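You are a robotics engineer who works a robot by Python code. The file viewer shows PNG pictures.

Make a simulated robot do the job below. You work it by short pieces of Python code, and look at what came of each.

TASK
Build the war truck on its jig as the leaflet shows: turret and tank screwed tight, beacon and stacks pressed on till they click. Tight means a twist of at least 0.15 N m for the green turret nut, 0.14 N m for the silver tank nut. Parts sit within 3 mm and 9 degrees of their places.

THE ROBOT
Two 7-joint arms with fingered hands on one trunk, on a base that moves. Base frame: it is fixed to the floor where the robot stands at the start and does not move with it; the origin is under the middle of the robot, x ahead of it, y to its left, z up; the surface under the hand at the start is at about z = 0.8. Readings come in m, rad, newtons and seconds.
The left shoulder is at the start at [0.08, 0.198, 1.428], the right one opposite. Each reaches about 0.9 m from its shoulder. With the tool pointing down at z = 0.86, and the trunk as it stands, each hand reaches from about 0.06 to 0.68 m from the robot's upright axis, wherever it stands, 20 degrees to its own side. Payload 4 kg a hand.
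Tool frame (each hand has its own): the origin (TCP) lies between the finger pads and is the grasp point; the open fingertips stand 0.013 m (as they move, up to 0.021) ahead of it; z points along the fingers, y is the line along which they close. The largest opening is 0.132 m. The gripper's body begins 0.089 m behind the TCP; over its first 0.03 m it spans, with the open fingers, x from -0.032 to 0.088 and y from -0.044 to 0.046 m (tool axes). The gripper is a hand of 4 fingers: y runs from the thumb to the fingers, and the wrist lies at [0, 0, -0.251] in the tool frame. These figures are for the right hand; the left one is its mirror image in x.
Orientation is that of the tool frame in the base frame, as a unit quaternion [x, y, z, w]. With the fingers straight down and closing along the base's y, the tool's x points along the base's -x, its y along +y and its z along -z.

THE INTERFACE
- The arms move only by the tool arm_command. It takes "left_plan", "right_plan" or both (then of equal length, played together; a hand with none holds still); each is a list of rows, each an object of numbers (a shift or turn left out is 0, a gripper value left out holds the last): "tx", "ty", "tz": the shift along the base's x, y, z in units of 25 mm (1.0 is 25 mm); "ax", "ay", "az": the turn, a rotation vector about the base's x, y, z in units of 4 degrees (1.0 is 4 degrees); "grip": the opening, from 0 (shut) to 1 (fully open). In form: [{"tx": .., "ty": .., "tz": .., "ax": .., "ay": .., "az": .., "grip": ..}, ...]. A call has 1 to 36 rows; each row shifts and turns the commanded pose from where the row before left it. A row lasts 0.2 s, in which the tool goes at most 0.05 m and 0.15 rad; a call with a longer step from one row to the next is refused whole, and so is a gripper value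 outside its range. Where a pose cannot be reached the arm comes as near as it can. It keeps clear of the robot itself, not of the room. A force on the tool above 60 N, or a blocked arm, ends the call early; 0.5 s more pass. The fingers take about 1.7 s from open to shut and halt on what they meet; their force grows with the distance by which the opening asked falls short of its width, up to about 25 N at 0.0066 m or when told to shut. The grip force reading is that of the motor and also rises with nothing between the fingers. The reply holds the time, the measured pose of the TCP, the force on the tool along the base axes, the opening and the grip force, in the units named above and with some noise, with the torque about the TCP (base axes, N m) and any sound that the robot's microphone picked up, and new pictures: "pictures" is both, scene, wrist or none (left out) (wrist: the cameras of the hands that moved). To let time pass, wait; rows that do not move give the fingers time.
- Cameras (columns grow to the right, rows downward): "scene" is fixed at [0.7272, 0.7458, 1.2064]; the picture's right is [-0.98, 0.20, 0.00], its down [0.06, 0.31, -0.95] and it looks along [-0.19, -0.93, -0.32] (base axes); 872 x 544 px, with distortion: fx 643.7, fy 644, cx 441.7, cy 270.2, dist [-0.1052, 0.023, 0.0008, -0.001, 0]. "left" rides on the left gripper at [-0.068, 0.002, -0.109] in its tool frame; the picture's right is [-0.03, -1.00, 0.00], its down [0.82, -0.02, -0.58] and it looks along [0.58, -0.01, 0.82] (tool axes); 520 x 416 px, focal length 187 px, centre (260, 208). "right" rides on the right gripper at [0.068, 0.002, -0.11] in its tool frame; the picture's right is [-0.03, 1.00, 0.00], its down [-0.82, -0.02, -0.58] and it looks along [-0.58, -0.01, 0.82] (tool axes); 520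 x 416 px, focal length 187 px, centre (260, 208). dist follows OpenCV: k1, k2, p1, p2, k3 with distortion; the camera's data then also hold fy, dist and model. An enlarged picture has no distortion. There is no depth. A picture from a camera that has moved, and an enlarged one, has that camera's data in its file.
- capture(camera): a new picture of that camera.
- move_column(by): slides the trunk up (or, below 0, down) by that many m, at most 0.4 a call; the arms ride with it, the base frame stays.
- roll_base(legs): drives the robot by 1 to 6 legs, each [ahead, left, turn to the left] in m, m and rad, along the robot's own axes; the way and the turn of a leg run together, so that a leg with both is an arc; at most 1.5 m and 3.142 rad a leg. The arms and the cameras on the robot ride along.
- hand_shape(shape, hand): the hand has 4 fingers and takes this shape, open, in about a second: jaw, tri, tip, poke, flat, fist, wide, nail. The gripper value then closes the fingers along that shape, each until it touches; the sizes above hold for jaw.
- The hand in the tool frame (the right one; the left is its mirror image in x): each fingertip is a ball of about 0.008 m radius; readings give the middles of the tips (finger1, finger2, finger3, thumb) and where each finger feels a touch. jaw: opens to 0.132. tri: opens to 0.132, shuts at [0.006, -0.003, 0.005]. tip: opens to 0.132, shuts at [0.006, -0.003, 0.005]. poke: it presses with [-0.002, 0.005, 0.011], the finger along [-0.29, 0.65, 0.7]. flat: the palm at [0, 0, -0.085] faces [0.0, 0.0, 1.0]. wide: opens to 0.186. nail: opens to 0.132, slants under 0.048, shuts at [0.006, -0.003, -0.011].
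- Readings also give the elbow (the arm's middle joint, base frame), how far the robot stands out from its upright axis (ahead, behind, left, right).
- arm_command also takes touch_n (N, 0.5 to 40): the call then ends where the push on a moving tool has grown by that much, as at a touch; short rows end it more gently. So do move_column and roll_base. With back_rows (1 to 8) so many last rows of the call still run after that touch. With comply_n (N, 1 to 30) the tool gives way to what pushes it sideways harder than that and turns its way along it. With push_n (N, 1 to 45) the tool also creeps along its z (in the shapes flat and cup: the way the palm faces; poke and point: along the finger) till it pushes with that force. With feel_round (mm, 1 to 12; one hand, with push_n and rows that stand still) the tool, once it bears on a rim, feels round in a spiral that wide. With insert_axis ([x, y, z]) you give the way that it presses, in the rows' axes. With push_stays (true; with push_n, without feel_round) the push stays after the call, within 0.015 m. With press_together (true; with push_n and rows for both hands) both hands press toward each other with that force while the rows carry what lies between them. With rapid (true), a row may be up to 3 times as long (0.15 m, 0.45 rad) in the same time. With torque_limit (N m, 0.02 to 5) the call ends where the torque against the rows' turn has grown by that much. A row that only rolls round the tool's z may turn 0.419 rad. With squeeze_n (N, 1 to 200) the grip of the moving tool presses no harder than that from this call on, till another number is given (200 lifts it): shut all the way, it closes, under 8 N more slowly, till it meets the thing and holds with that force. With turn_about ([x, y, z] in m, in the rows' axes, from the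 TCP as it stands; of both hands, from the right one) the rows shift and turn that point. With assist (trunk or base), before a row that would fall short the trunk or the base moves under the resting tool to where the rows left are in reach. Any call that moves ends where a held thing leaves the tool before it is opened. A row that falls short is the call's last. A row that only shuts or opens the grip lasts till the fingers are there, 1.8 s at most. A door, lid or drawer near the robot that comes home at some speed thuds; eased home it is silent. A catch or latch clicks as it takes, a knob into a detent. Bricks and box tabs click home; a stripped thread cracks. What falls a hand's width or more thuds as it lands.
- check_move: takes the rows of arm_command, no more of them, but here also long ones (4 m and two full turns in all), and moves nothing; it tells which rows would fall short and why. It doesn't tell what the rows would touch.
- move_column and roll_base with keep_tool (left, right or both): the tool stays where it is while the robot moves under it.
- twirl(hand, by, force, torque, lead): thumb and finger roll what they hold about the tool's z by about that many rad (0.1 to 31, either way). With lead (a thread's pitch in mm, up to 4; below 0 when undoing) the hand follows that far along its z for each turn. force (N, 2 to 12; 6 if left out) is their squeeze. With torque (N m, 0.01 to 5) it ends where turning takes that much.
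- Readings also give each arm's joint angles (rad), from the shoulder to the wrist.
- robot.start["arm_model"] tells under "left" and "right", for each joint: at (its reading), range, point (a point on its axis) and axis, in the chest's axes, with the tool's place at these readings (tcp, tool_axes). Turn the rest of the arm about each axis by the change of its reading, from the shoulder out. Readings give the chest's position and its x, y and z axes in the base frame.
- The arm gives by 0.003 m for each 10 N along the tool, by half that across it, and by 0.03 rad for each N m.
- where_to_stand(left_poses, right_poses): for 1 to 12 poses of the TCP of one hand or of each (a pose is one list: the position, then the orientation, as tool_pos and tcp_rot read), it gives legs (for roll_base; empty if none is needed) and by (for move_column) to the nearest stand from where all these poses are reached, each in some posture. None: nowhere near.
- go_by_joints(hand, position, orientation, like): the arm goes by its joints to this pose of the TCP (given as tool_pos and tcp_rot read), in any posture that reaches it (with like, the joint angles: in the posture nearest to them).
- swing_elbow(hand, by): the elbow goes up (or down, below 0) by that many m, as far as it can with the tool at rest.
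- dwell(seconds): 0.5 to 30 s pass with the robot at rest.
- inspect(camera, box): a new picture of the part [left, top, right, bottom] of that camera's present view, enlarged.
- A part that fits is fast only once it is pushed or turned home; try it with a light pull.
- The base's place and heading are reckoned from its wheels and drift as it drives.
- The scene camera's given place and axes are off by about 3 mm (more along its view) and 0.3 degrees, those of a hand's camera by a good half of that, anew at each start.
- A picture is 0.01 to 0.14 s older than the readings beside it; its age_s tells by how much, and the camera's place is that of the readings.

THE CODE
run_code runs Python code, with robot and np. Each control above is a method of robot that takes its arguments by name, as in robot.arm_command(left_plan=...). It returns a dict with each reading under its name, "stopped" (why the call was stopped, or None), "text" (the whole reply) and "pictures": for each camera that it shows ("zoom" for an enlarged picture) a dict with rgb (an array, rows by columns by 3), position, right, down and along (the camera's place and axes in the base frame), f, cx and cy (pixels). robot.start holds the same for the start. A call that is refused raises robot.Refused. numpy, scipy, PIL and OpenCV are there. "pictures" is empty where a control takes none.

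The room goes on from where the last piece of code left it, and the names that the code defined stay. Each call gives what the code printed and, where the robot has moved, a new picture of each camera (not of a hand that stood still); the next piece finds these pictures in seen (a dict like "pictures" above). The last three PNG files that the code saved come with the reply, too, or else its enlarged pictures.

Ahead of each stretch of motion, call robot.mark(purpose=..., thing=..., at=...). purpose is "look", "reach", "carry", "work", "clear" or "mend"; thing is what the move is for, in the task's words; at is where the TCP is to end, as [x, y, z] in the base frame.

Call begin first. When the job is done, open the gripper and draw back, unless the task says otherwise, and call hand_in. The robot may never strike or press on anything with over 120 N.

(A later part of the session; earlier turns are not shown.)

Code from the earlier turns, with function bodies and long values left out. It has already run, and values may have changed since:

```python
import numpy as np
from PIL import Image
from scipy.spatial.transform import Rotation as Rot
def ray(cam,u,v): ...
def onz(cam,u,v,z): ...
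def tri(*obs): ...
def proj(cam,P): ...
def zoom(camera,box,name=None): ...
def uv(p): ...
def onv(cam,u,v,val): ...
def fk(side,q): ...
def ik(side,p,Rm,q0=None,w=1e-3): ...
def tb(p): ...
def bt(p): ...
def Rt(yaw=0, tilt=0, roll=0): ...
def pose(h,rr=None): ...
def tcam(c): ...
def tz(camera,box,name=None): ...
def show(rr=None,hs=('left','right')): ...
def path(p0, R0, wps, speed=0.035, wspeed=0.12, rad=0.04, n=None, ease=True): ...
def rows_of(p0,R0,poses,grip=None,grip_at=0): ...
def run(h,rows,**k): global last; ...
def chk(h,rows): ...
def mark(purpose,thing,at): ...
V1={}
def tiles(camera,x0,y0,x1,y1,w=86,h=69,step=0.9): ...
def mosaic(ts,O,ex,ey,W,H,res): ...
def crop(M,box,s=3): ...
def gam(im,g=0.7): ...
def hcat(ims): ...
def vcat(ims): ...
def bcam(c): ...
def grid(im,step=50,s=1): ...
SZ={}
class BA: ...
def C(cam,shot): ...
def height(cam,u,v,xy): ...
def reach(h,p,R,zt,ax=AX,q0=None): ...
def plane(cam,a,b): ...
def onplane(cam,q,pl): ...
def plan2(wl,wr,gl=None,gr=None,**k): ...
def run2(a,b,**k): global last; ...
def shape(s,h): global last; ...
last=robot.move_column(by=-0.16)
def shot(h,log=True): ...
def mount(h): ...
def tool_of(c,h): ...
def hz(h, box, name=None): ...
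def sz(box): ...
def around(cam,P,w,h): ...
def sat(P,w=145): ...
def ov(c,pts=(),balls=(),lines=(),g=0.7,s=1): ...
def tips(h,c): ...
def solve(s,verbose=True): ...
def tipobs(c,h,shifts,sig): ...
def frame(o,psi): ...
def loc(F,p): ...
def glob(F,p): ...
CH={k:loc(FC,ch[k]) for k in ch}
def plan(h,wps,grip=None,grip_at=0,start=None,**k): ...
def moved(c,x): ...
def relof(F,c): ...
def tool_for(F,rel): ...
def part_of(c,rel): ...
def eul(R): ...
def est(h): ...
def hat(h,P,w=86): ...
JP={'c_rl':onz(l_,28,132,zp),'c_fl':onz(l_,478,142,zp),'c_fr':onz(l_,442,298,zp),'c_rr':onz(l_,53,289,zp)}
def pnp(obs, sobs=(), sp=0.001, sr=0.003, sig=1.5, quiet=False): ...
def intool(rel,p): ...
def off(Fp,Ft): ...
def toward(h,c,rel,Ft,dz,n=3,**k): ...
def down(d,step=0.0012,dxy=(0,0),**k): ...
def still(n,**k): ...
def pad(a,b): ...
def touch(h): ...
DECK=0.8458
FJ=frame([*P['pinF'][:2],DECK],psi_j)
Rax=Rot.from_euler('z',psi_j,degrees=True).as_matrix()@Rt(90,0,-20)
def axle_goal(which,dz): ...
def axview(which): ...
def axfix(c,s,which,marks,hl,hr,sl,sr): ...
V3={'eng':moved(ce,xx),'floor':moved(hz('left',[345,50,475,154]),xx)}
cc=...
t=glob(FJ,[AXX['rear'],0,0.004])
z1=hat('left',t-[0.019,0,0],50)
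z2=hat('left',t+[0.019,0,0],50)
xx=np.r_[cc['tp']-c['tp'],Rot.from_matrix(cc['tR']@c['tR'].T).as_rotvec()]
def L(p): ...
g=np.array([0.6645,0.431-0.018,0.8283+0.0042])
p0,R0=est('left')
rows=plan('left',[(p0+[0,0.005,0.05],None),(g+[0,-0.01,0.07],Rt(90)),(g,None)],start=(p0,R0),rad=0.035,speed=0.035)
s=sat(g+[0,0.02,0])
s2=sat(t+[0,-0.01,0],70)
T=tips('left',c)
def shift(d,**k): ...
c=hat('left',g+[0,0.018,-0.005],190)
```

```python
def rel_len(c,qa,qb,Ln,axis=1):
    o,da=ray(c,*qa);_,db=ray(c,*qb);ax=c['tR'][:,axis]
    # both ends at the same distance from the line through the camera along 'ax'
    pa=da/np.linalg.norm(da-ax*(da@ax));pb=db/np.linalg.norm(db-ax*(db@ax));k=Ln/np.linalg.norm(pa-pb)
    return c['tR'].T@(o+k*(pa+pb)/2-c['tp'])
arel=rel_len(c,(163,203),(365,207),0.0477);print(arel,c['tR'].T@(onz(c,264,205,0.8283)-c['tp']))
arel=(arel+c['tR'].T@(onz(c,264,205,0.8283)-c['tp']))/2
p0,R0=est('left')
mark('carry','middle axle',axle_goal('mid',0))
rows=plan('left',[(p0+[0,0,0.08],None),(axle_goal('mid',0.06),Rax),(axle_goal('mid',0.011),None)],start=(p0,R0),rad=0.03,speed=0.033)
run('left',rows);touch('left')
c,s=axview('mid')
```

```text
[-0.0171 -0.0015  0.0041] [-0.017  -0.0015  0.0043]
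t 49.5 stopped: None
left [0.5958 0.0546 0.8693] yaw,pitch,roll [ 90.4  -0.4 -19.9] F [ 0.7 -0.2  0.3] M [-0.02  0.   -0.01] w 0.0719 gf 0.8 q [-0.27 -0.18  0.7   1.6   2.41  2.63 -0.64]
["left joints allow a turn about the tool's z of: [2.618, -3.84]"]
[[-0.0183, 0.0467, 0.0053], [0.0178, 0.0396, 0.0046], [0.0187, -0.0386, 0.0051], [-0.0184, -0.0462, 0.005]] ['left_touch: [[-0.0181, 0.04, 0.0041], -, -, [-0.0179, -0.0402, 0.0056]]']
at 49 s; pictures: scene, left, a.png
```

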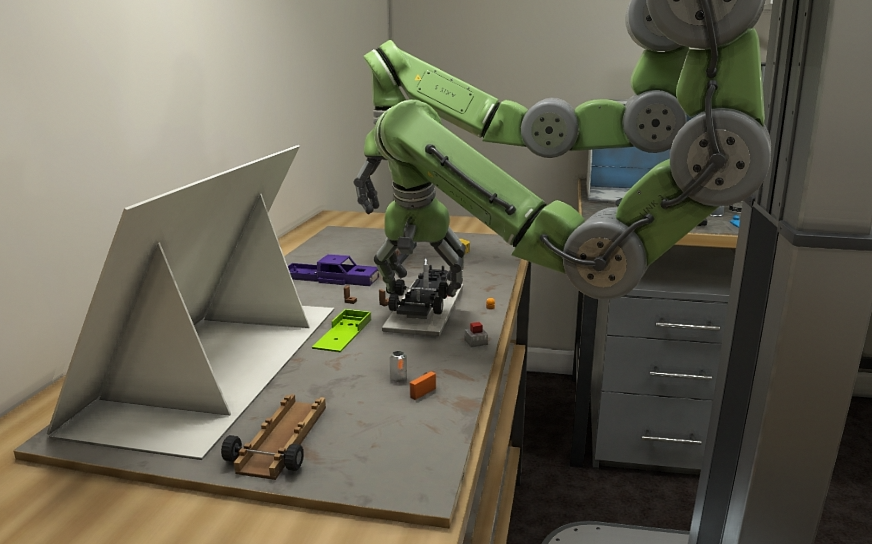

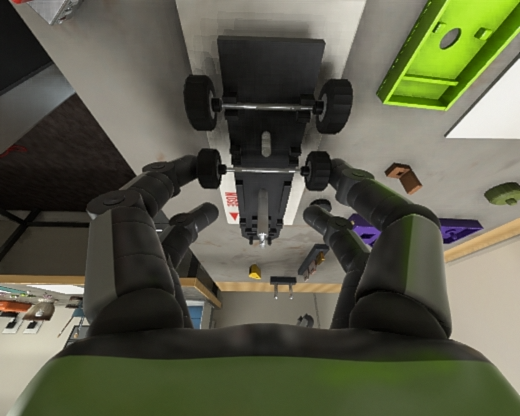

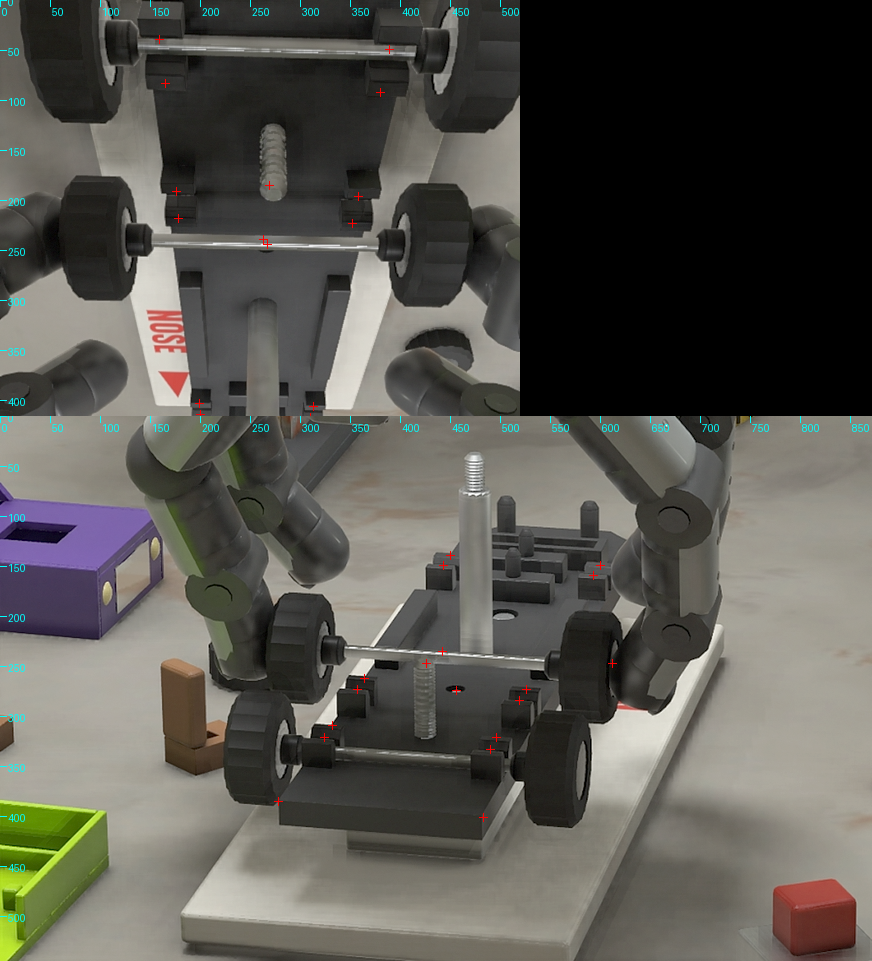

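```python
CH['railAb']=np.array([-0.0437,0.0186,0]);CH['railBb']=np.array([-0.0437,-0.0188,0])
cc,e=axfix(c,s,'mid',dict(hS=(266,248),stud=(273,193),railAb=(339,276),railBb=(190,272)),(152,240),(379,245),(345,233),(546,247))
print('rear rod',L(onz(cc,139,44,DECK+0.0017)),L(onz(cc,416,50,DECK+0.0017)),'lug bases',L(onz(cc,178,169,DECK)),L(onz(cc,364,172,DECK)),'front edge',L(onz(cc,181,223,DECK+0.0056)),L(onz(cc,356,228,DECK+0.0056)),'rear front edge',L(onz(cc,166,89,DECK+0.0056)),L(onz(cc,388,95,DECK+0.0056)))
print('pred',L(cc['tp']+cc['tR']@arel))
Image.new('RGB',(8,8)).save('a.png')
```

```text
pnp [-0.5  0.2 -2.2  0.9  0.1  0.1] res [-0.3 -1.6 -0.1  1.1 -1.1 -0.5  1.3 -0.2]
ends [-68.  -24.2  14.2] [-68.5  22.4  14.5] len 0.046608639959917104
err uvz [-0.89 -0.57 12.64] rel [-0.0187 -0.0009  0.0013]
rear rod [-101.2  -23.8    1.7] [-101.6   23.4    1.7] lug bases [-74.8 -19.5   0. ] [-75.3  19.5   0. ] front edge [-65.  -19.2   5.6] [-64.9  19.1   5.6] rear front edge [-95.6 -19.4   5.6] [-95.7  19.4   5.6]
pred [-65.6  -0.3  12.2]
at 49 s; pictures: a.png
```

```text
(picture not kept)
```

```python
run('left',[shift([0.0006,0.0033,-0.002])]+down(0.0088,step=0.0016),touch_n=3);touch('left')
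c,s=axview('mid')
```

```text
t 51.2 stopped: None
left [0.5963 0.0586 0.8575] yaw,pitch,roll [ 90.4  -0.4 -19.9] F [-0.5 -0.   2.1] M [ 0.05  0.01 -0.02] w 0.0718 gf 0.2 q [-0.26 -0.18  0.65  1.61  2.46  2.58 -0.62]
["left joints allow a turn about the tool's z of: [2.443, -3.84]"]
[[-0.0183, 0.0467, 0.0053], [0.0178, 0.0396, 0.0046], [0.0187, -0.0386, 0.0051], [-0.0184, -0.0462, 0.005]] ['left_touch: [[-0.0173, 0.0396, 0.0061], -, -, [-0.0184, -0.0403, 0.0046]]']
at 51 s; pictures: scene, left, a.png
```

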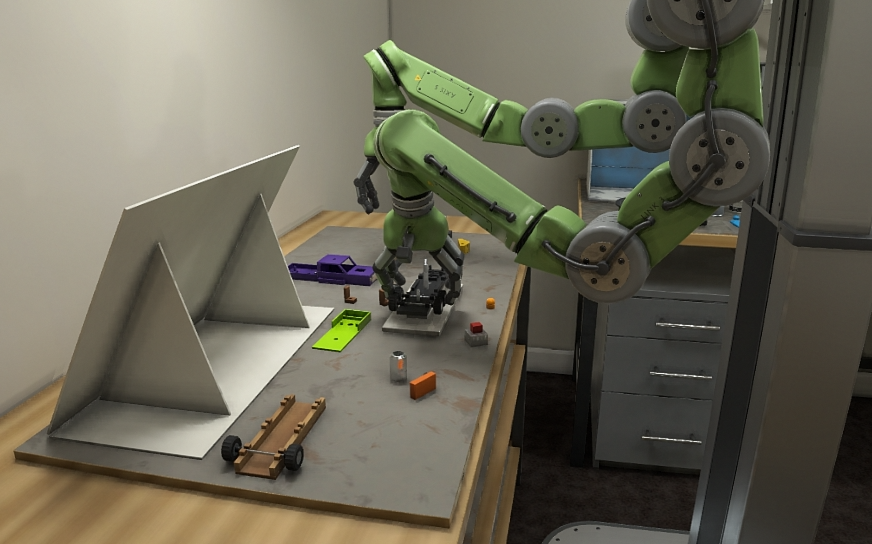

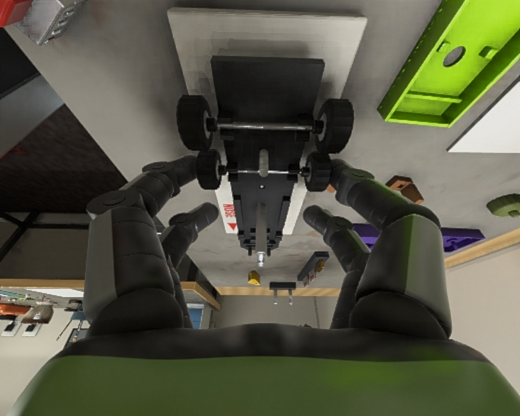

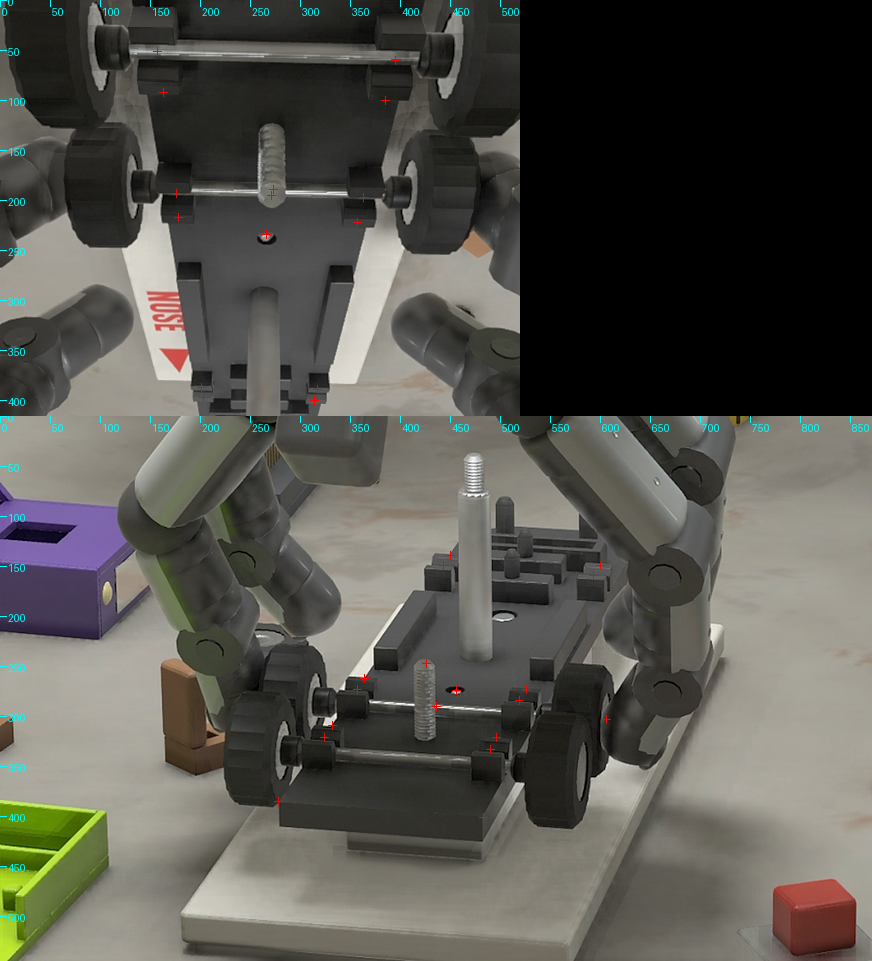

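```python
p0,R0=est('left')
g=np.array([0.6628,0.481-0.0195,0.8283+0.0048])
mark('reach','third axle',g)
rows=[dict(grip=0.74)]+plan('left',[(p0+[0,0.005,0.06],None),(g+[0,-0.005,0.07],Rt(90)),(g,None)],start=(p0,R0),rad=0.035,speed=0.038)
run('left',rows)
c=hat('left',g+[0,0.018,-0.005],200)
T=tips('left',c)
ov(c,balls=[(t_,0.008) for t_ in T]).save('a.png')
```

```text
t 56.9 stopped: None
left [0.6627 0.4617 0.8329] yaw,pitch,roll [89.9 -0.2 -0.1] F [-0.1 -0.  -1.3] M [ 0.   -0.01  0.02] w 0.0939 gf 0.1 q [ 0.49  0.08  0.88  0.87  2.28  2.33 -1.35]
["left joints allow a turn about the tool's z of: [1.745, -4.538]"]
at 57 s; pictures: scene, left, a.png
```

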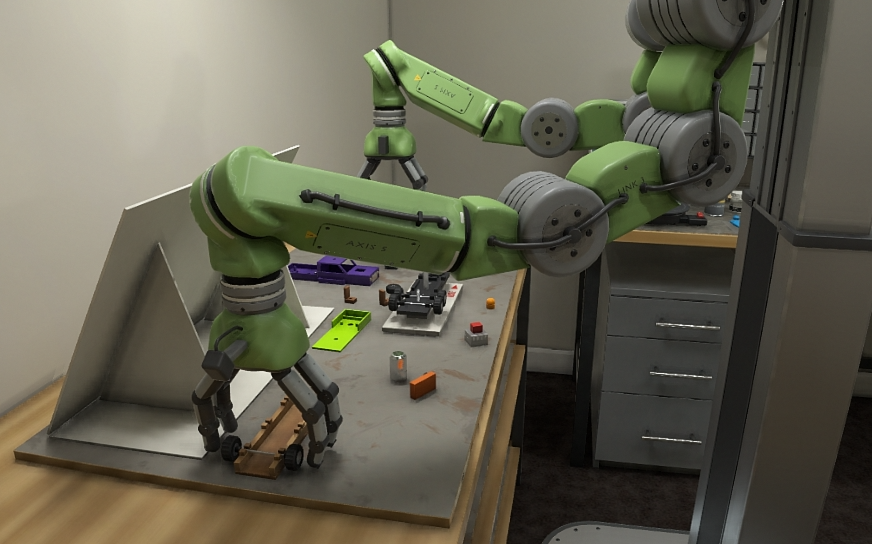

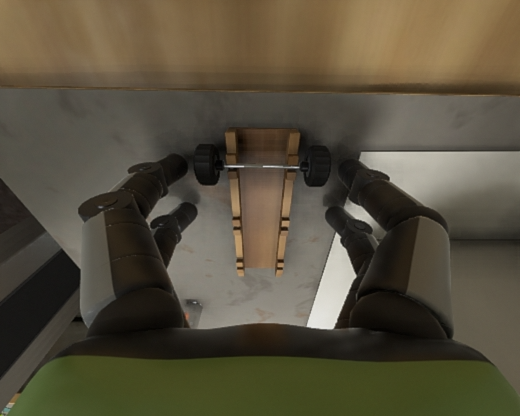

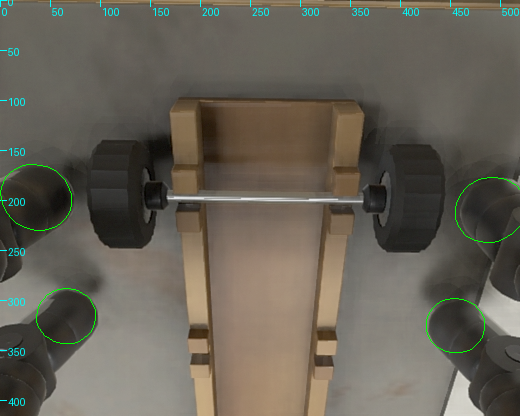

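```python
run('left',[dict(grip=0.56)]);touch('left')
c=hat('left',g+[0,0.018,-0.005],190);ov(c).save('b.png');cpick=c
arel=np.array([-0.0200,-0.0016,0.0048])
p0,R0=est('left')
mark('carry','front axle',axle_goal('front',0))
rows=plan('left',[(p0+[0,0,0.09],None),(axle_goal('front',0.085),Rax),(axle_goal('front',0.011),None)],start=(p0,R0),rad=[0.04,0.03],speed=0.036)
run('left',rows);touch('left')
c,s=axview('front')
```

```text
t 58.2 stopped: None
left [0.6628 0.4616 0.8329] yaw,pitch,roll [89.9 -0.2 -0.1] F [-0.  -0.2  0.8] M [-0.02  0.01  0.05] w 0.0657 gf 2.9 q [ 0.49  0.08  0.88  0.87  2.28  2.33 -1.35]
["left joints allow a turn about the tool's z of: [1.745, -4.538]"]
[[-0.0182, 0.0429, 0.0048], [0.0176, 0.0283, 0.004], [0.0178, -0.0289, 0.0042], [-0.0178, -0.0474, 0.0054]] ['left_touch: [[-0.0188, 0.0371, 0.0046], [0.0203, 0.0209, 0.0046], [0.0182, -0.0232, 0.0059], [-0.0183, -0.042, 0.0062]]']
t 63.3 stopped: None
left [ 0.597  -0.0326  0.8719] yaw,pitch,roll [ 90.8   0.2 -19.7] F [-0.  -0.2 -0.3] M [-0.02  0.01 -0.01] w 0.0708 gf 0.7 q [-0.48 -0.16  0.88  1.31  2.59  2.34 -0.26]
["left joints allow a turn about the tool's z of: [2.793, -3.316]"]
[[-0.0175, 0.0443, 0.0053], [0.0179, 0.0369, 0.0045], [0.0183, -0.0374, 0.0049], [-0.0179, -0.0493, 0.0047]] ['left_touch: [[-0.0182, 0.0368, 0.0059], -, -, [-0.0177, -0.0431, 0.005]]']
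at 63 s; pictures: scene, left, b.png, a.png
```

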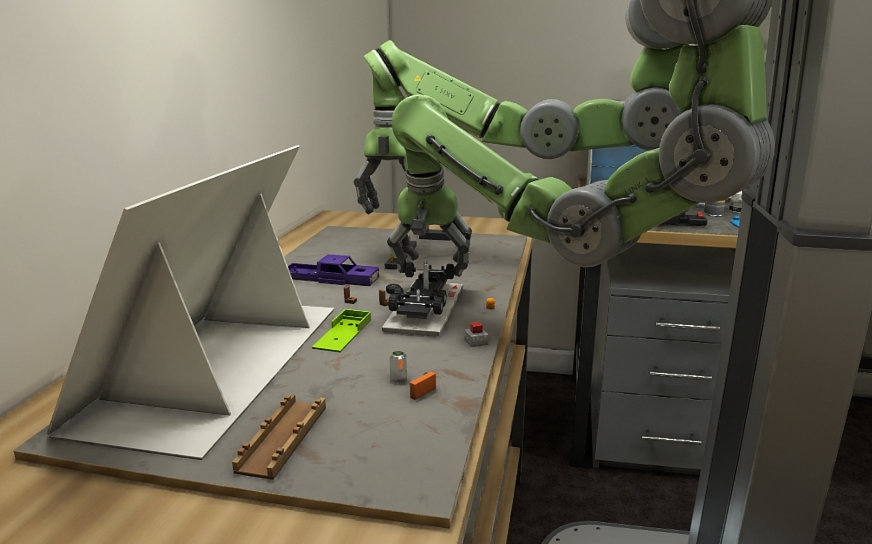

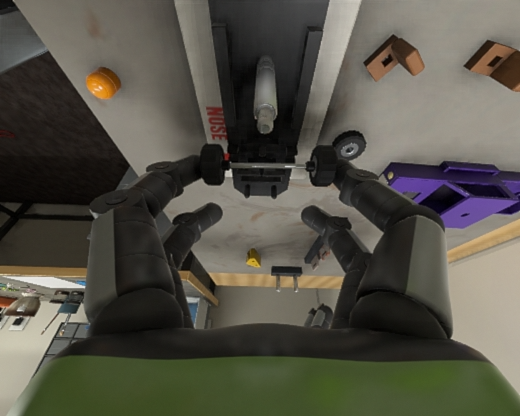

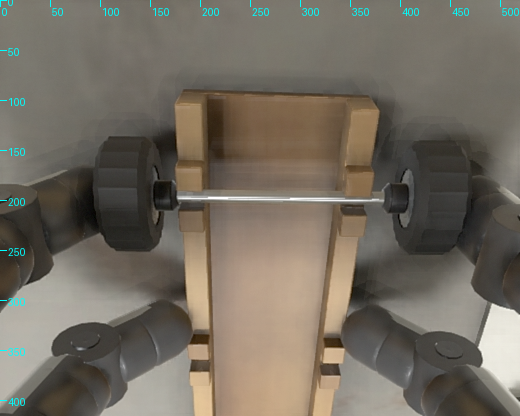

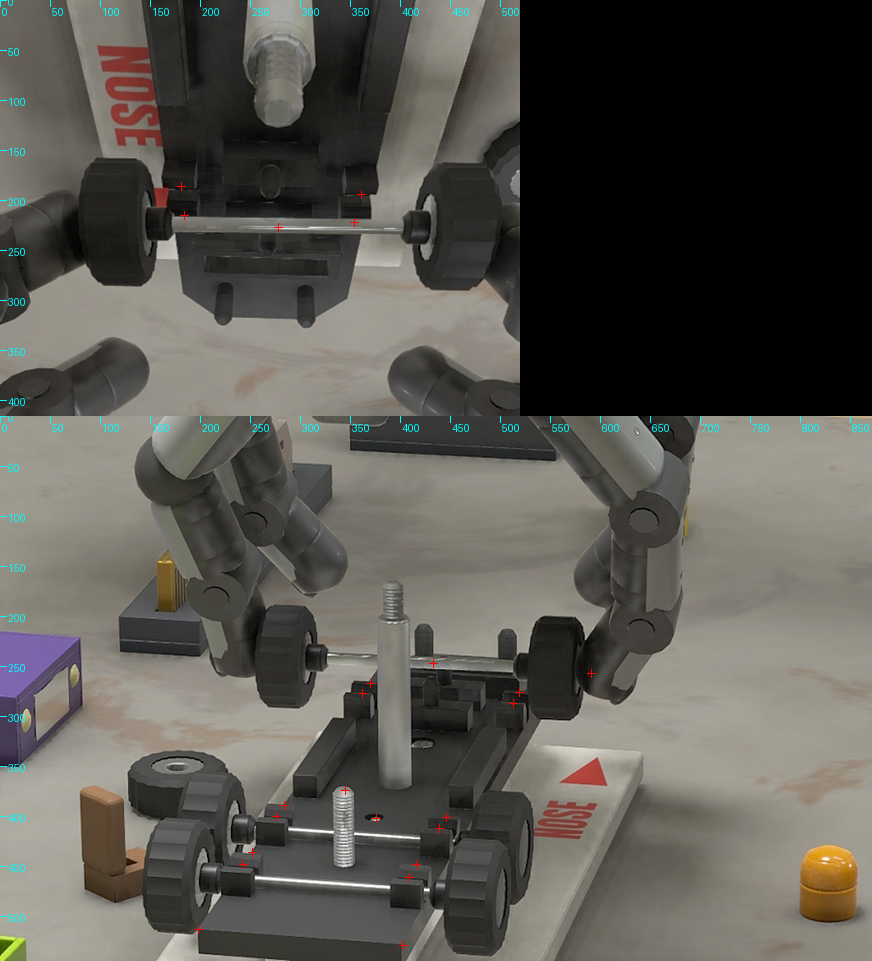

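```python
z1=hat('left',glob(FJ,[0.028,0,0.006]),90)
ov(z1,g=0.45,s=2,pts=[glob(FJ,CH[k]) for k in('rpN','rpF','epF','epR','hB','slot1','slot2','slot3','slot4')]).save('a.png')
sb=sat([0.72,0.0,0.83],145);V3['seats_raw']=hz('left',[350,10,520,146]);V3['body_raw']=hz('left',[380,140,520,252]);V3['beacon_raw']=hz('left',[60,50,146,119])
```

```text
at 63 s; pictures: a.png
```

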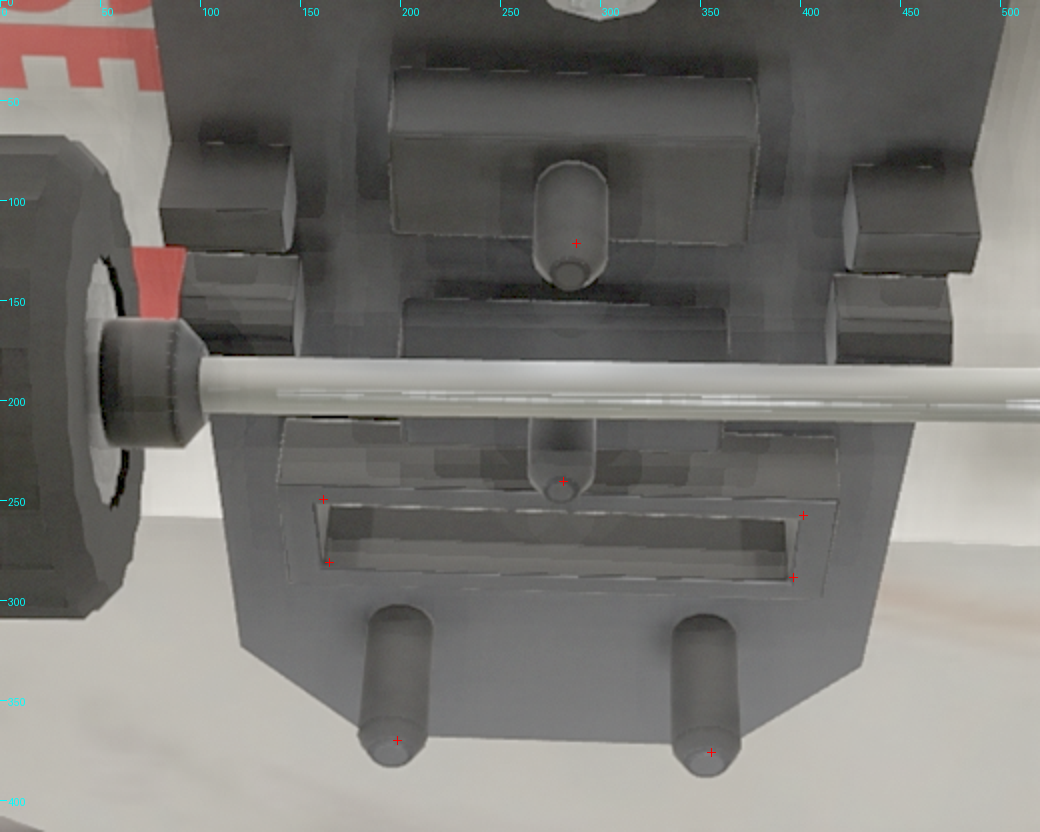

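```python
x=pnp([(z1,[(glob(FJ,CH[k]),q) for k,q in dict(cornA=(430,333),cornB=(121,323),slot4=(398,258),slot3=(158,251),slot1=(395,290),slot2=(161,284),rpF=(352,381),rpN=(196,377),epF=(281,245)).items()]),(c,[(glob(FJ,CH['post']),(280,113))])])
zz=moved(z1,x);cc=moved(c,x)
print('lug base',L(onz(zz,122,72,DECK)),L(onz(zz,455,83,DECK)),'rear lug top',L(onz(zz,115,104,DECK+.0056)),L(onz(zz,112,125,DECK+.0056)),'front lug',L(onz(zz,118,166,DECK+.0056)))
b=onz(zz,285,36,DECK);print('mountR',L(b),L(height(zz,285,69,b)),L(onz(zz,285,119,DECK+.006)),'epR',L(onz(zz,285,137,DECK+.0123)),'mountF',L(onz(zz,282,151,DECK)))
ar=rel_len(cc,(174,224),(402,227),0.0477);print(ar,L(cc['tp']+cc['tR']@ar))
ps=plane(s,(328,243),(514,251));print(L(onplane(cc,(174,224),ps)),L(onplane(cc,(402,227),ps)))
print(rel_len(cpick,(178,196),(382,198),0.0477))
```

```text
pnp [ 0.3  0.1 -0.5 -5.4 -1.8 -0.1] res [-2.1  2.3 -0.5  0.5  1.3  2.4  0.8  1.7 -0.5  1.2  1.1 -0.3  1.6 -2.6  0.2 -4.5 -1.8 -1.  -0.3 -1.1]
lug base [ 13.9 -18.7   0. ] [13.9 19.2  0. ] rear lug top [ 14.  -18.9   5.6] [ 16.9 -19.5   5.6] front lug [ 22.8 -19.4   5.6]
mountR [ 8.5 -0.3  0. ] [ 8.5 -0.3  5.8] [14.9 -0.   6. ] epR [12.2 -0.  12.3] mountF [24.5 -0.1  0. ]
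[-0.0203 -0.0037  0.005 ] [19.2  4.  13.3]
[ 18.4 -19.6  14.8] [17.8 27.5 14.1]
[-0.0202 -0.0032  0.0049]
at 63 s; pictures: none, as the robot has not moved
```

```python
V3['seats']=moved(V3['seats_raw'],x);V3['body']=moved(V3['body_raw'],x);V3['beacon']=moved(V3['beacon_raw'],x)
run('left',[shift([-0.0028,-0.0007,-0.001]),shift([-0.001,0,-0.0015])]+down(0.0093,step=0.0016),touch_n=3);touch('left')
c,s=axview('front')
```

```text
t 65.2 stopped: None
left [ 0.5927 -0.0338  0.8589] yaw,pitch,roll [ 90.7   0.2 -19.6] F [0.1 0.2 1.2] M [-0.01 -0.04 -0.02] w 0.0708 gf 0.7 q [-0.49 -0.17  0.85  1.32  2.62  2.3  -0.23]
["left joints allow a turn about the tool's z of: [2.793, -3.316]"]
[[-0.0179, 0.0436, 0.005], [0.0179, 0.0369, 0.0045], [0.0183, -0.0374, 0.0049], [-0.0179, -0.0493, 0.0047]] ['left_touch: [[-0.0178, 0.0376, 0.0054], -, -, [-0.0181, -0.0427, 0.0051]]']
at 65 s; pictures: scene, left, a.png
```

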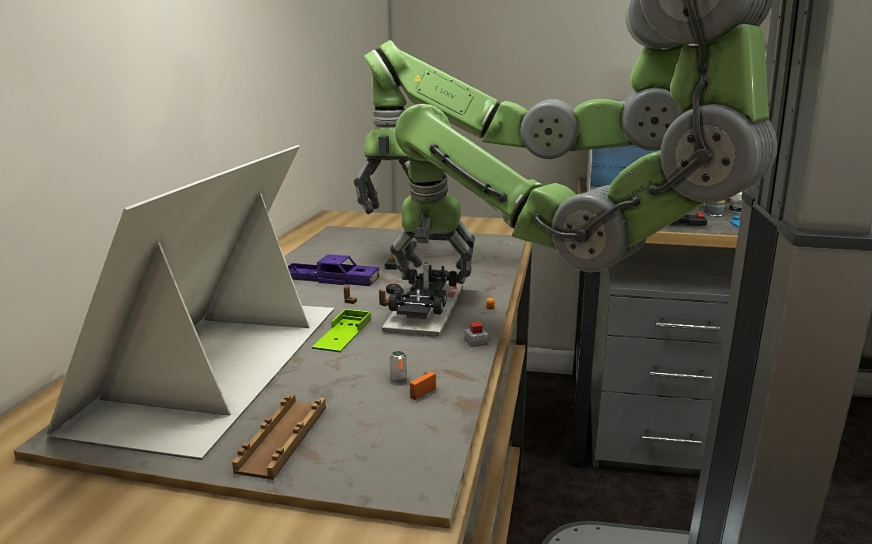

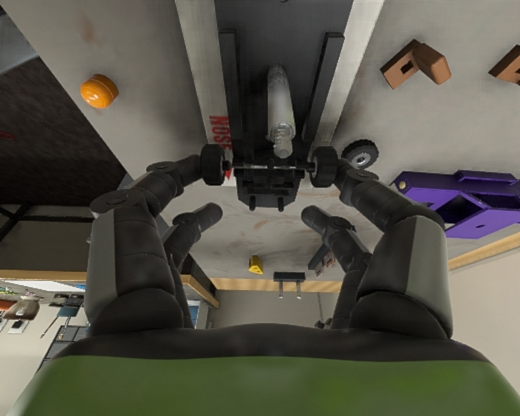

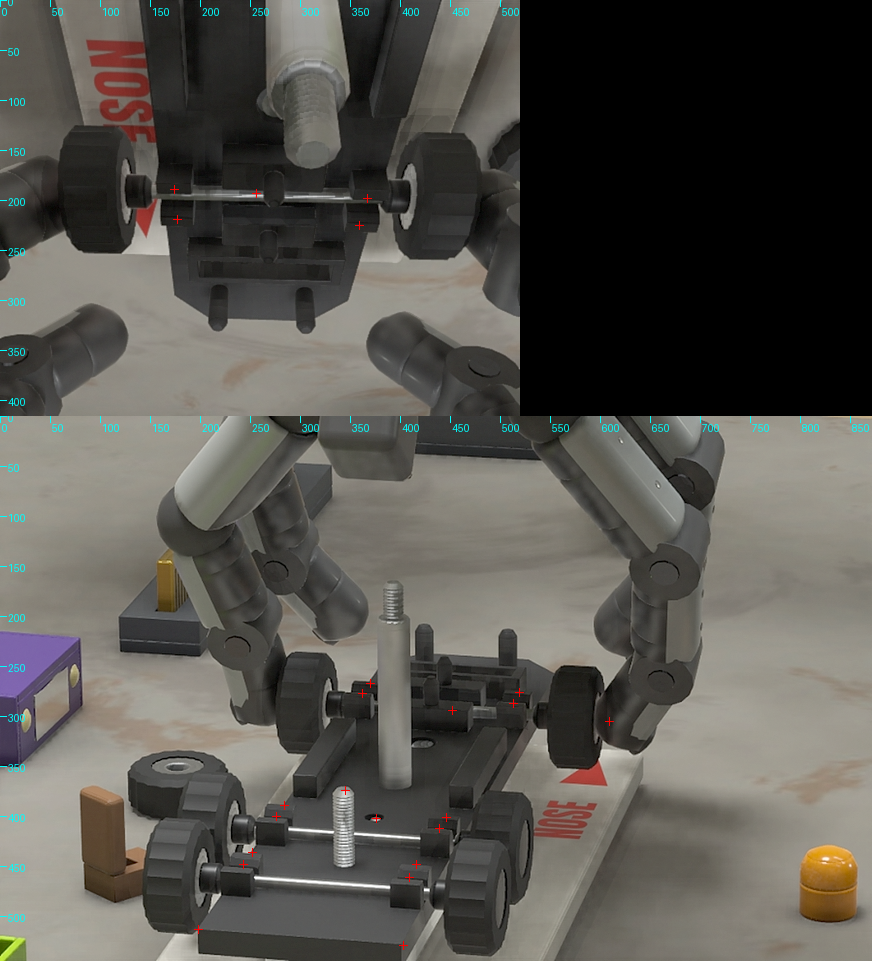

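```python
s_=C(SZ['jig'],'S');e_=V3['eng']
E={}
for k,a,b in [('bn',(668,471),(108,68)),('bl',(629,428),(350,310)),('br',(767,457),(10,210)),('rn',(679,408),(92,204)),('rl',(662,393),(222,318)),('rr',(736,398),(38,275)),('rf',(712,382),(172,382)),('bot',(669,534),(190,27))]:
    E[k],er=tri((s_,*a),(e_,*b));print(k,E[k],er)
zt=np.mean([E[k][2] for k in('bn','bl','br')]);E['bf']=onz(e_,250,410,zt)
print(np.linalg.norm(E['bn']-E['bl']),np.linalg.norm(E['bn']-E['br']),np.linalg.norm(E['rn']-E['rl']),np.linalg.norm(E['rn']-E['rr']))
for a,b in(('bn','br'),('bl','bf'),('rn','rr'),('bl','bn'),('bf','br')):
    d=E[b]-E[a];print(a,b,np.degrees(np.arctan2(d[0],-d[1])))
print((E['bl']+E['br'])/2,(E['rl']+E['rr']+E['rn']+E['rf'])/4)
Image.new('RGB',(8,8)).save('a.png')
```

```text
bn [0.5021 0.1634 0.829 ] [0.0006, 0.0006]
bl [0.5151 0.1422 0.8295] [0.0004, 0.0004]
br [0.4806 0.1509 0.829 ] [0.0005, 0.0005]
rn [0.5012 0.1553 0.8415] [0.0003, 0.0003]
rl [0.5068 0.145  0.8405] [0.0004, 0.0004]
rr [0.4891 0.1484 0.8416] [0.0003, 0.0003]
rf [0.4961 0.1379 0.8412] [0.0002, 0.0002]
bot [0.5018 0.1638 0.8128] [0.0002, 0.0002]
0.024890523125920796 0.024901597252611127 0.011852680089175378 0.013900882830860975
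bn br -59.82586394032409
bl bf -58.939575150655365
rn rr -60.03346048869521
bl bn -148.48474724719676
bf br -149.80473590897589
[0.4979 0.1465 0.8293] [0.4983 0.1467 0.8412]
at 65 s; pictures: a.png
```

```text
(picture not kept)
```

```python
cr=hz('right',[215,100,301,169]);cr2=hz('right',[215,50,301,119]);cr3=hz('right',[215,0,301,69])
rr=C(V1['Rrack'],'R1')
print('slot R',onz(cr,254,198,0.823),onz(cr,260,357,0.823),'slotA end',onz(cr,249,121,0.823),'rack end',onz(cr,262,385,0.823))
print('rad top',onz(cr,254,224,0.837),onz(cr,261,379,0.837),onz(cr,242,226,0.837),onz(cr,267,225,0.837))
pu=(np.array([0.7075,0,0]),np.array([1.,0,0]))
vcat([hcat([ov(cr2),ov(cr3)]),ov(rr,s=2).crop((0,200,1040,620))]).save('a.png')
```

```text
slot R [ 0.7094 -0.1826  0.823 ] [ 0.7092 -0.1516  0.823 ] slotA end [ 0.7098 -0.196   0.823 ] rack end [ 0.709  -0.1456  0.823 ]
rad top [ 0.7093 -0.1816  0.837 ] [ 0.7089 -0.1526  0.837 ] [ 0.7114 -0.1813  0.837 ] [ 0.707  -0.1813  0.837 ]
at 65 s; pictures: a.png
```

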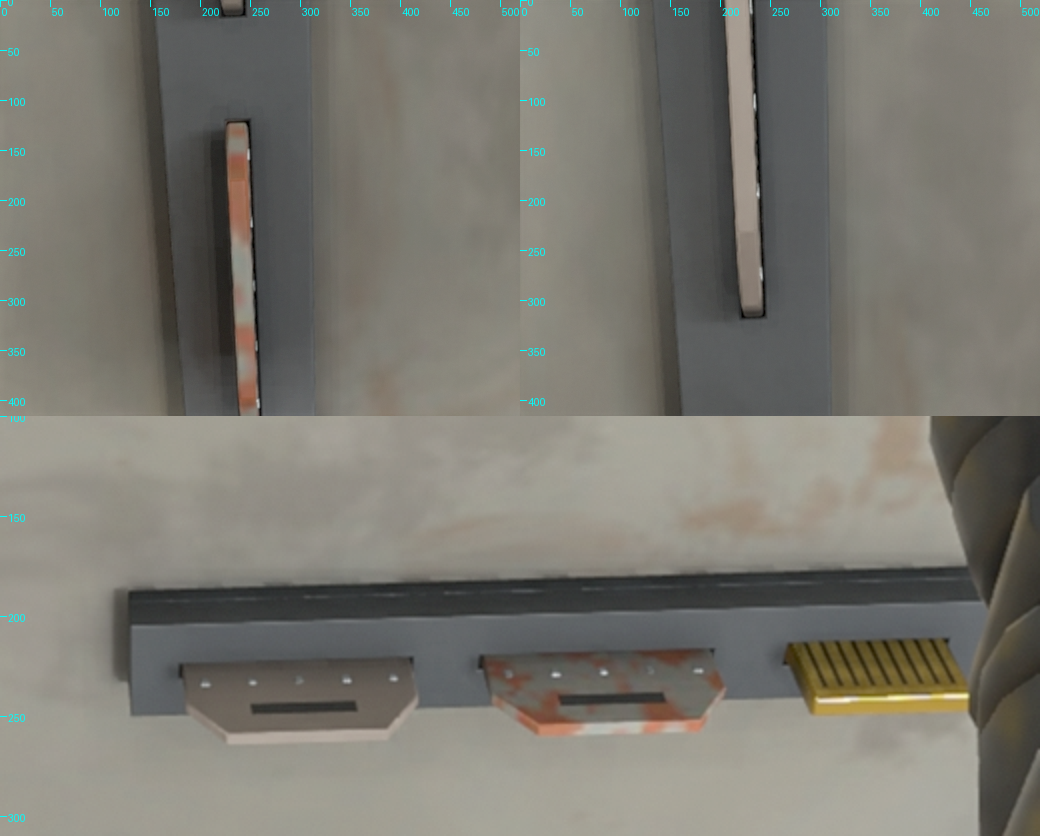

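```python
pu=(np.array([0.7075,0,0]),np.array([1.,0,0]))
def pr(x,y): return (x/2,(y-416+200)/2)
for n,(x,y) in dict(A_baseL=(485,656),A_chL=(492,700),A_topL=(536,724),A_topR=(704,720),A_chR=(726,688),A_baseR=(712,652),B_baseL=(184,665),B_topL=(226,733),B_topR=(390,729),B_chR=(418,698),R_baseL=(788,645),R_topL=(810,695),R_baseR=(948,640)).items(): print(n,onplane(rr,pr(x,y),pu))
Image.new('RGB',(8,8)).save('a.png')
```

```text
A_baseL [ 0.7075 -0.2402  0.8231]
A_chL [ 0.7075 -0.2412  0.8352]
A_topL [ 0.7075 -0.2343  0.8417]
A_topR [ 0.7075 -0.2033  0.8417]
A_chR [ 0.7075 -0.1969  0.8334]
A_baseR [ 0.7075 -0.1967  0.8235]
B_baseL [ 0.7075 -0.2982  0.8237]
B_topL [ 0.7075 -0.2918  0.8422]
B_topR [ 0.7075 -0.2614  0.8422]
B_chR [ 0.7075 -0.2549  0.8342]
R_baseL [ 0.7075 -0.1817  0.822 ]
R_topL [ 0.7075 -0.1818  0.8358]
R_baseR [ 0.7075 -0.1509  0.8217]
at 65 s; pictures: a.png
```

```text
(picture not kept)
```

```python
ENG=np.array([0.4981,0.1466,0.8412]);psi_e=-59.5
Re=Rt(90+psi_e);pin=np.array([-0.018,0,0.005])
gh=ENG+[0,0,0.022]-Re@pin
p0,R0=est('left')
mark('reach','engine',gh-[0,0,0.025])
rows=[dict(grip=0.74)]+plan('left',[(p0+[0,0.005,0.08],None),(gh+[0.01,-0.02,0.065],Re),(gh,None)],start=(p0,R0),rad=0.03,speed=0.033,grip=0.22,grip_at=4)
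chk('left',rows);run('left',rows);touch('left')
c=hat('left',ENG,150);s=sat(ENG+[0,0,0.02]);T=tips('left',c)
hcat([ov(c,balls=[(t_,0.008) for t_ in T],pts=list(E.values())),ov(s,balls=[(t_,0.008) for t_ in T]).crop((150,0,750,545))]).save('a.png')
```

```text
every row is in reach
left fingertips at the last pose, as now bent (base frame): [[0.51, -0.015, 0.863], [0.476, -0.026, 0.863], [0.486, -0.1, 0.864], [0.523, -0.106, 0.863]]
t 69.9 stopped: None
left [0.4821 0.139  0.8679] yaw,pitch,roll [30.4  0.2 -0.4] F [ 0.5  0.8 -0.6] M [0.04 0.02 0.  ] w 0.0288 gf 0.1 q [-0.38 -0.92  1.32  1.58  2.05  2.65 -1.76]
["left joints allow a turn about the tool's z of: [1.396, -4.887]"]
[[-0.0175, 0.0218, 0.0055], [0.0182, 0.0219, 0.0052], [0.0186, -0.0221, 0.0056], [-0.0182, -0.0231, 0.0045]] []
at 70 s; pictures: scene, left, a.png
```

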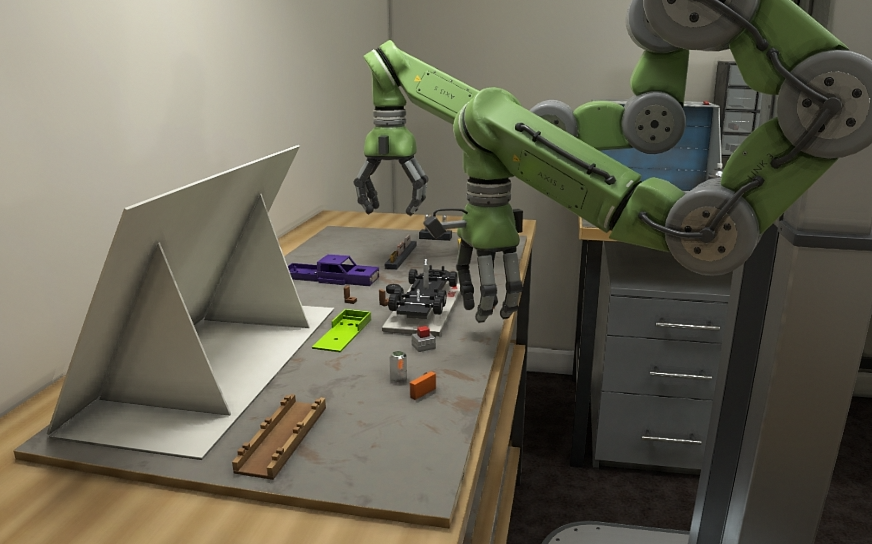

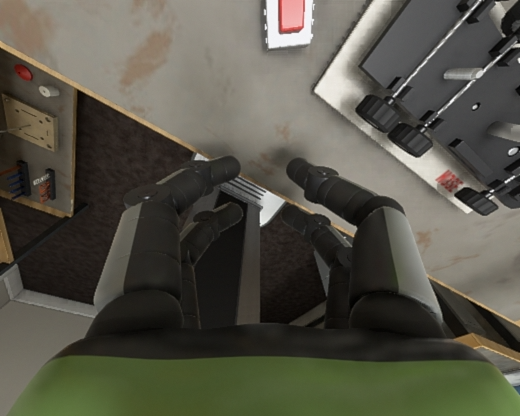

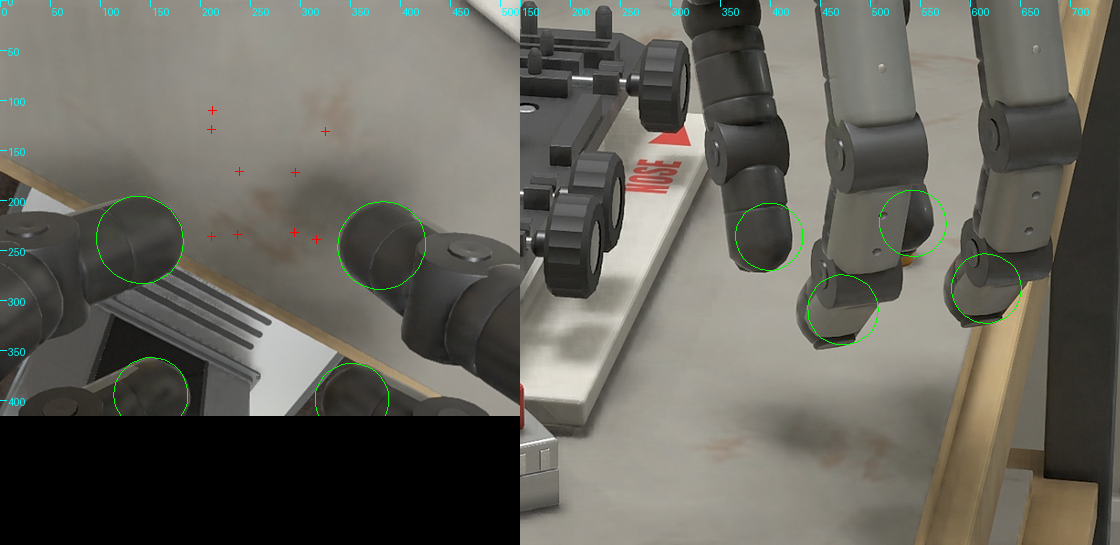

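```python
print([l for l in last['text'].split('\n') if 'sound' in l or 'heard' in l])
c=hz('left',[245,0,335,72]);s=sz([380,300,480,362]);cj=hz('left',[305,40,520,212])
vcat([hcat([ov(c,g=1),ov(cj,pts=[glob(FJ,CH[k]) for k in('stud','rearA','rearB','hS')]+list(JP.values()))]),ov(s,g=0.9)]).save('a.png')
```

```text
[]
at 70 s; pictures: a.png
```

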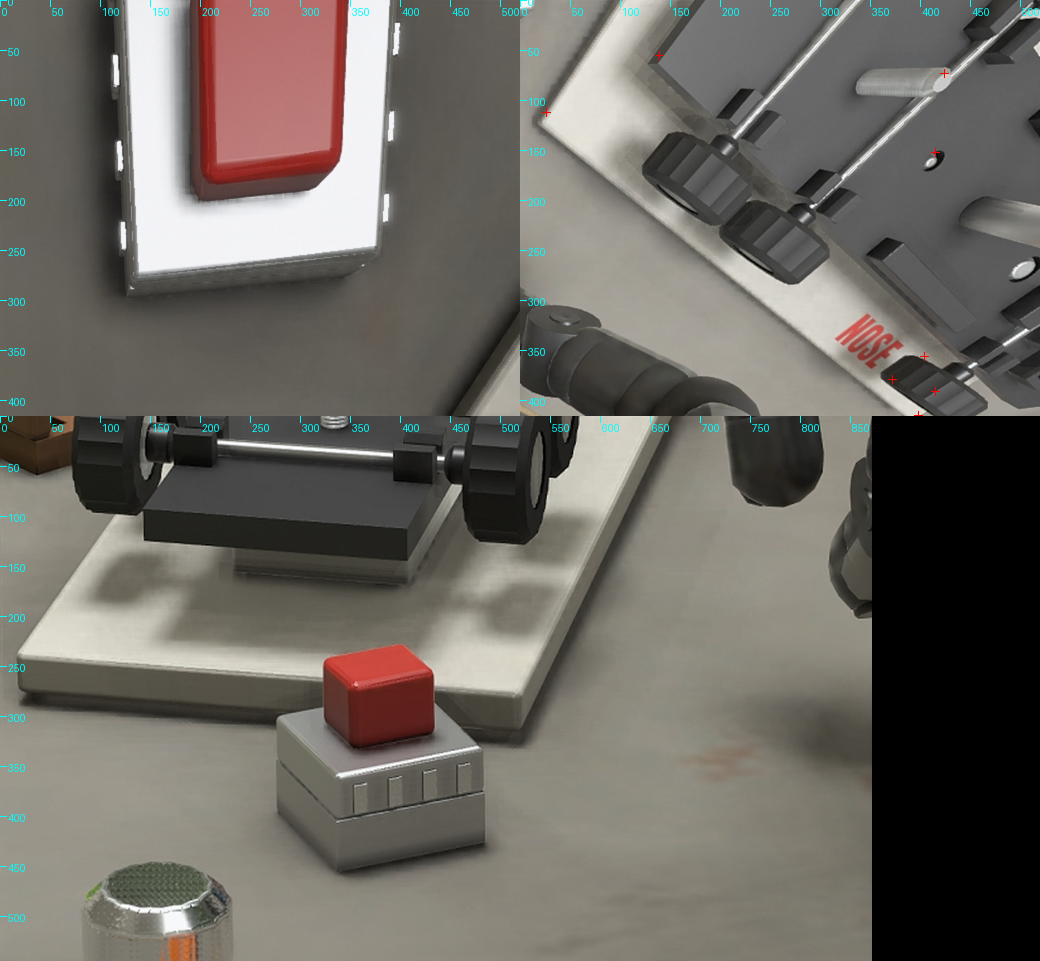

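```python
rt=[onz(s,*q,0.8412) for q in [(323,241),(402,228),(434,253),(355,269)]];bk=[onz(s,*q,0.8293) for q in [(277,301),(338,361),(484,333)]]
print(np.mean(rt,0),(bk[0]+bk[2])/2,bk)
x=pnp([(cj,[(glob(FJ,CH['hS']),(414,160)),(glob(FJ,CH['stud']),(421,81)),(JP['c_rr'],(20,121)),(glob(FJ,CH['rearB']),(135,63))])]);cc=moved(c,x)
f1,f2=onz(cc,131,278,0.8293),onz(cc,383,249,0.8293);d=f2-f1;n=np.array([d[1],-d[0],0])/np.linalg.norm(d);n*=np.sign(-n[0])
print(f1,f2,(f1+f2)/2-n*0.0128,np.degrees(np.arctan2(n[0],-n[1])));d=bk[2]-bk[1];print(np.degrees(np.arctan2(d[0],-d[1])))
print(tri((s,484,333),(cc,131,278)))
```

```text
[0.5683 0.1758 0.8412] [0.5681 0.1762 0.8293] [array([0.5858, 0.1736, 0.8293]), array([0.5707, 0.1938, 0.8293]), array([0.5504, 0.1789, 0.8293])]
pnp [ 1.9 -0.3 -1.6  0.9 -0.  -1.1] res [-0.6 -0.4 -0.2  0.5  2.1 -1.8 -0.1  0.3]
[0.5541 0.179  0.8293] [0.5694 0.1586 0.8293] [0.572  0.1765 0.8293] -53.11149388101502
-53.80158353676882
(array([0.5523, 0.1787, 0.8292]), [0.0018, 0.0018])
at 70 s; pictures: none, as the robot has not moved
```

```python
def Rz(a): return Rot.from_euler('z',a,degrees=True).as_matrix()
ENG=np.array([0.569,0.176,0.8412]);psi_e=-53.5
Re=Rz(psi_e)@Rt(90,0,-20)
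ge=ENG-[0,0,0.0032]-Re@pin
mark('reach','engine',ge)
rows=plan('left',[(ge+[0,0,0.026],Re),(ge+[0,0,0.012],None)],start=(cc['tp'],cc['tR']),rad=0.012,speed=0.025,grip=0.19)
run('left',rows);touch('left')
c=hat('left',ENG,120);s=sat(ENG+[0,0,0.01],120);T=tips('left',c)
hcat([ov(c,balls=[(t_,0.008) for t_ in T],pts=[ENG]),ov(s,balls=[(t_,0.008) for t_ in T],pts=[ENG]).crop((150,0,750,545))]).save('a.png')
```

```text
t 71.9 stopped: None
left [0.5571 0.1659 0.8631] yaw,pitch,roll [ 38.2  16.  -12.1] F [ 1.2 -0.8  0. ] M [0.   0.02 0.  ] w 0.0244 gf 0.1 q [-0.06 -0.52  1.52  0.8   2.09  2.86 -2.09]
["left joints allow a turn about the tool's z of: [1.047, -5.061]"]
[[-0.018, 0.02, 0.0047], [0.0175, 0.021, 0.005], [0.0182, -0.0199, 0.0047], [-0.0185, -0.02, 0.0049]] []
at 72 s; pictures: scene, left, a.png
```

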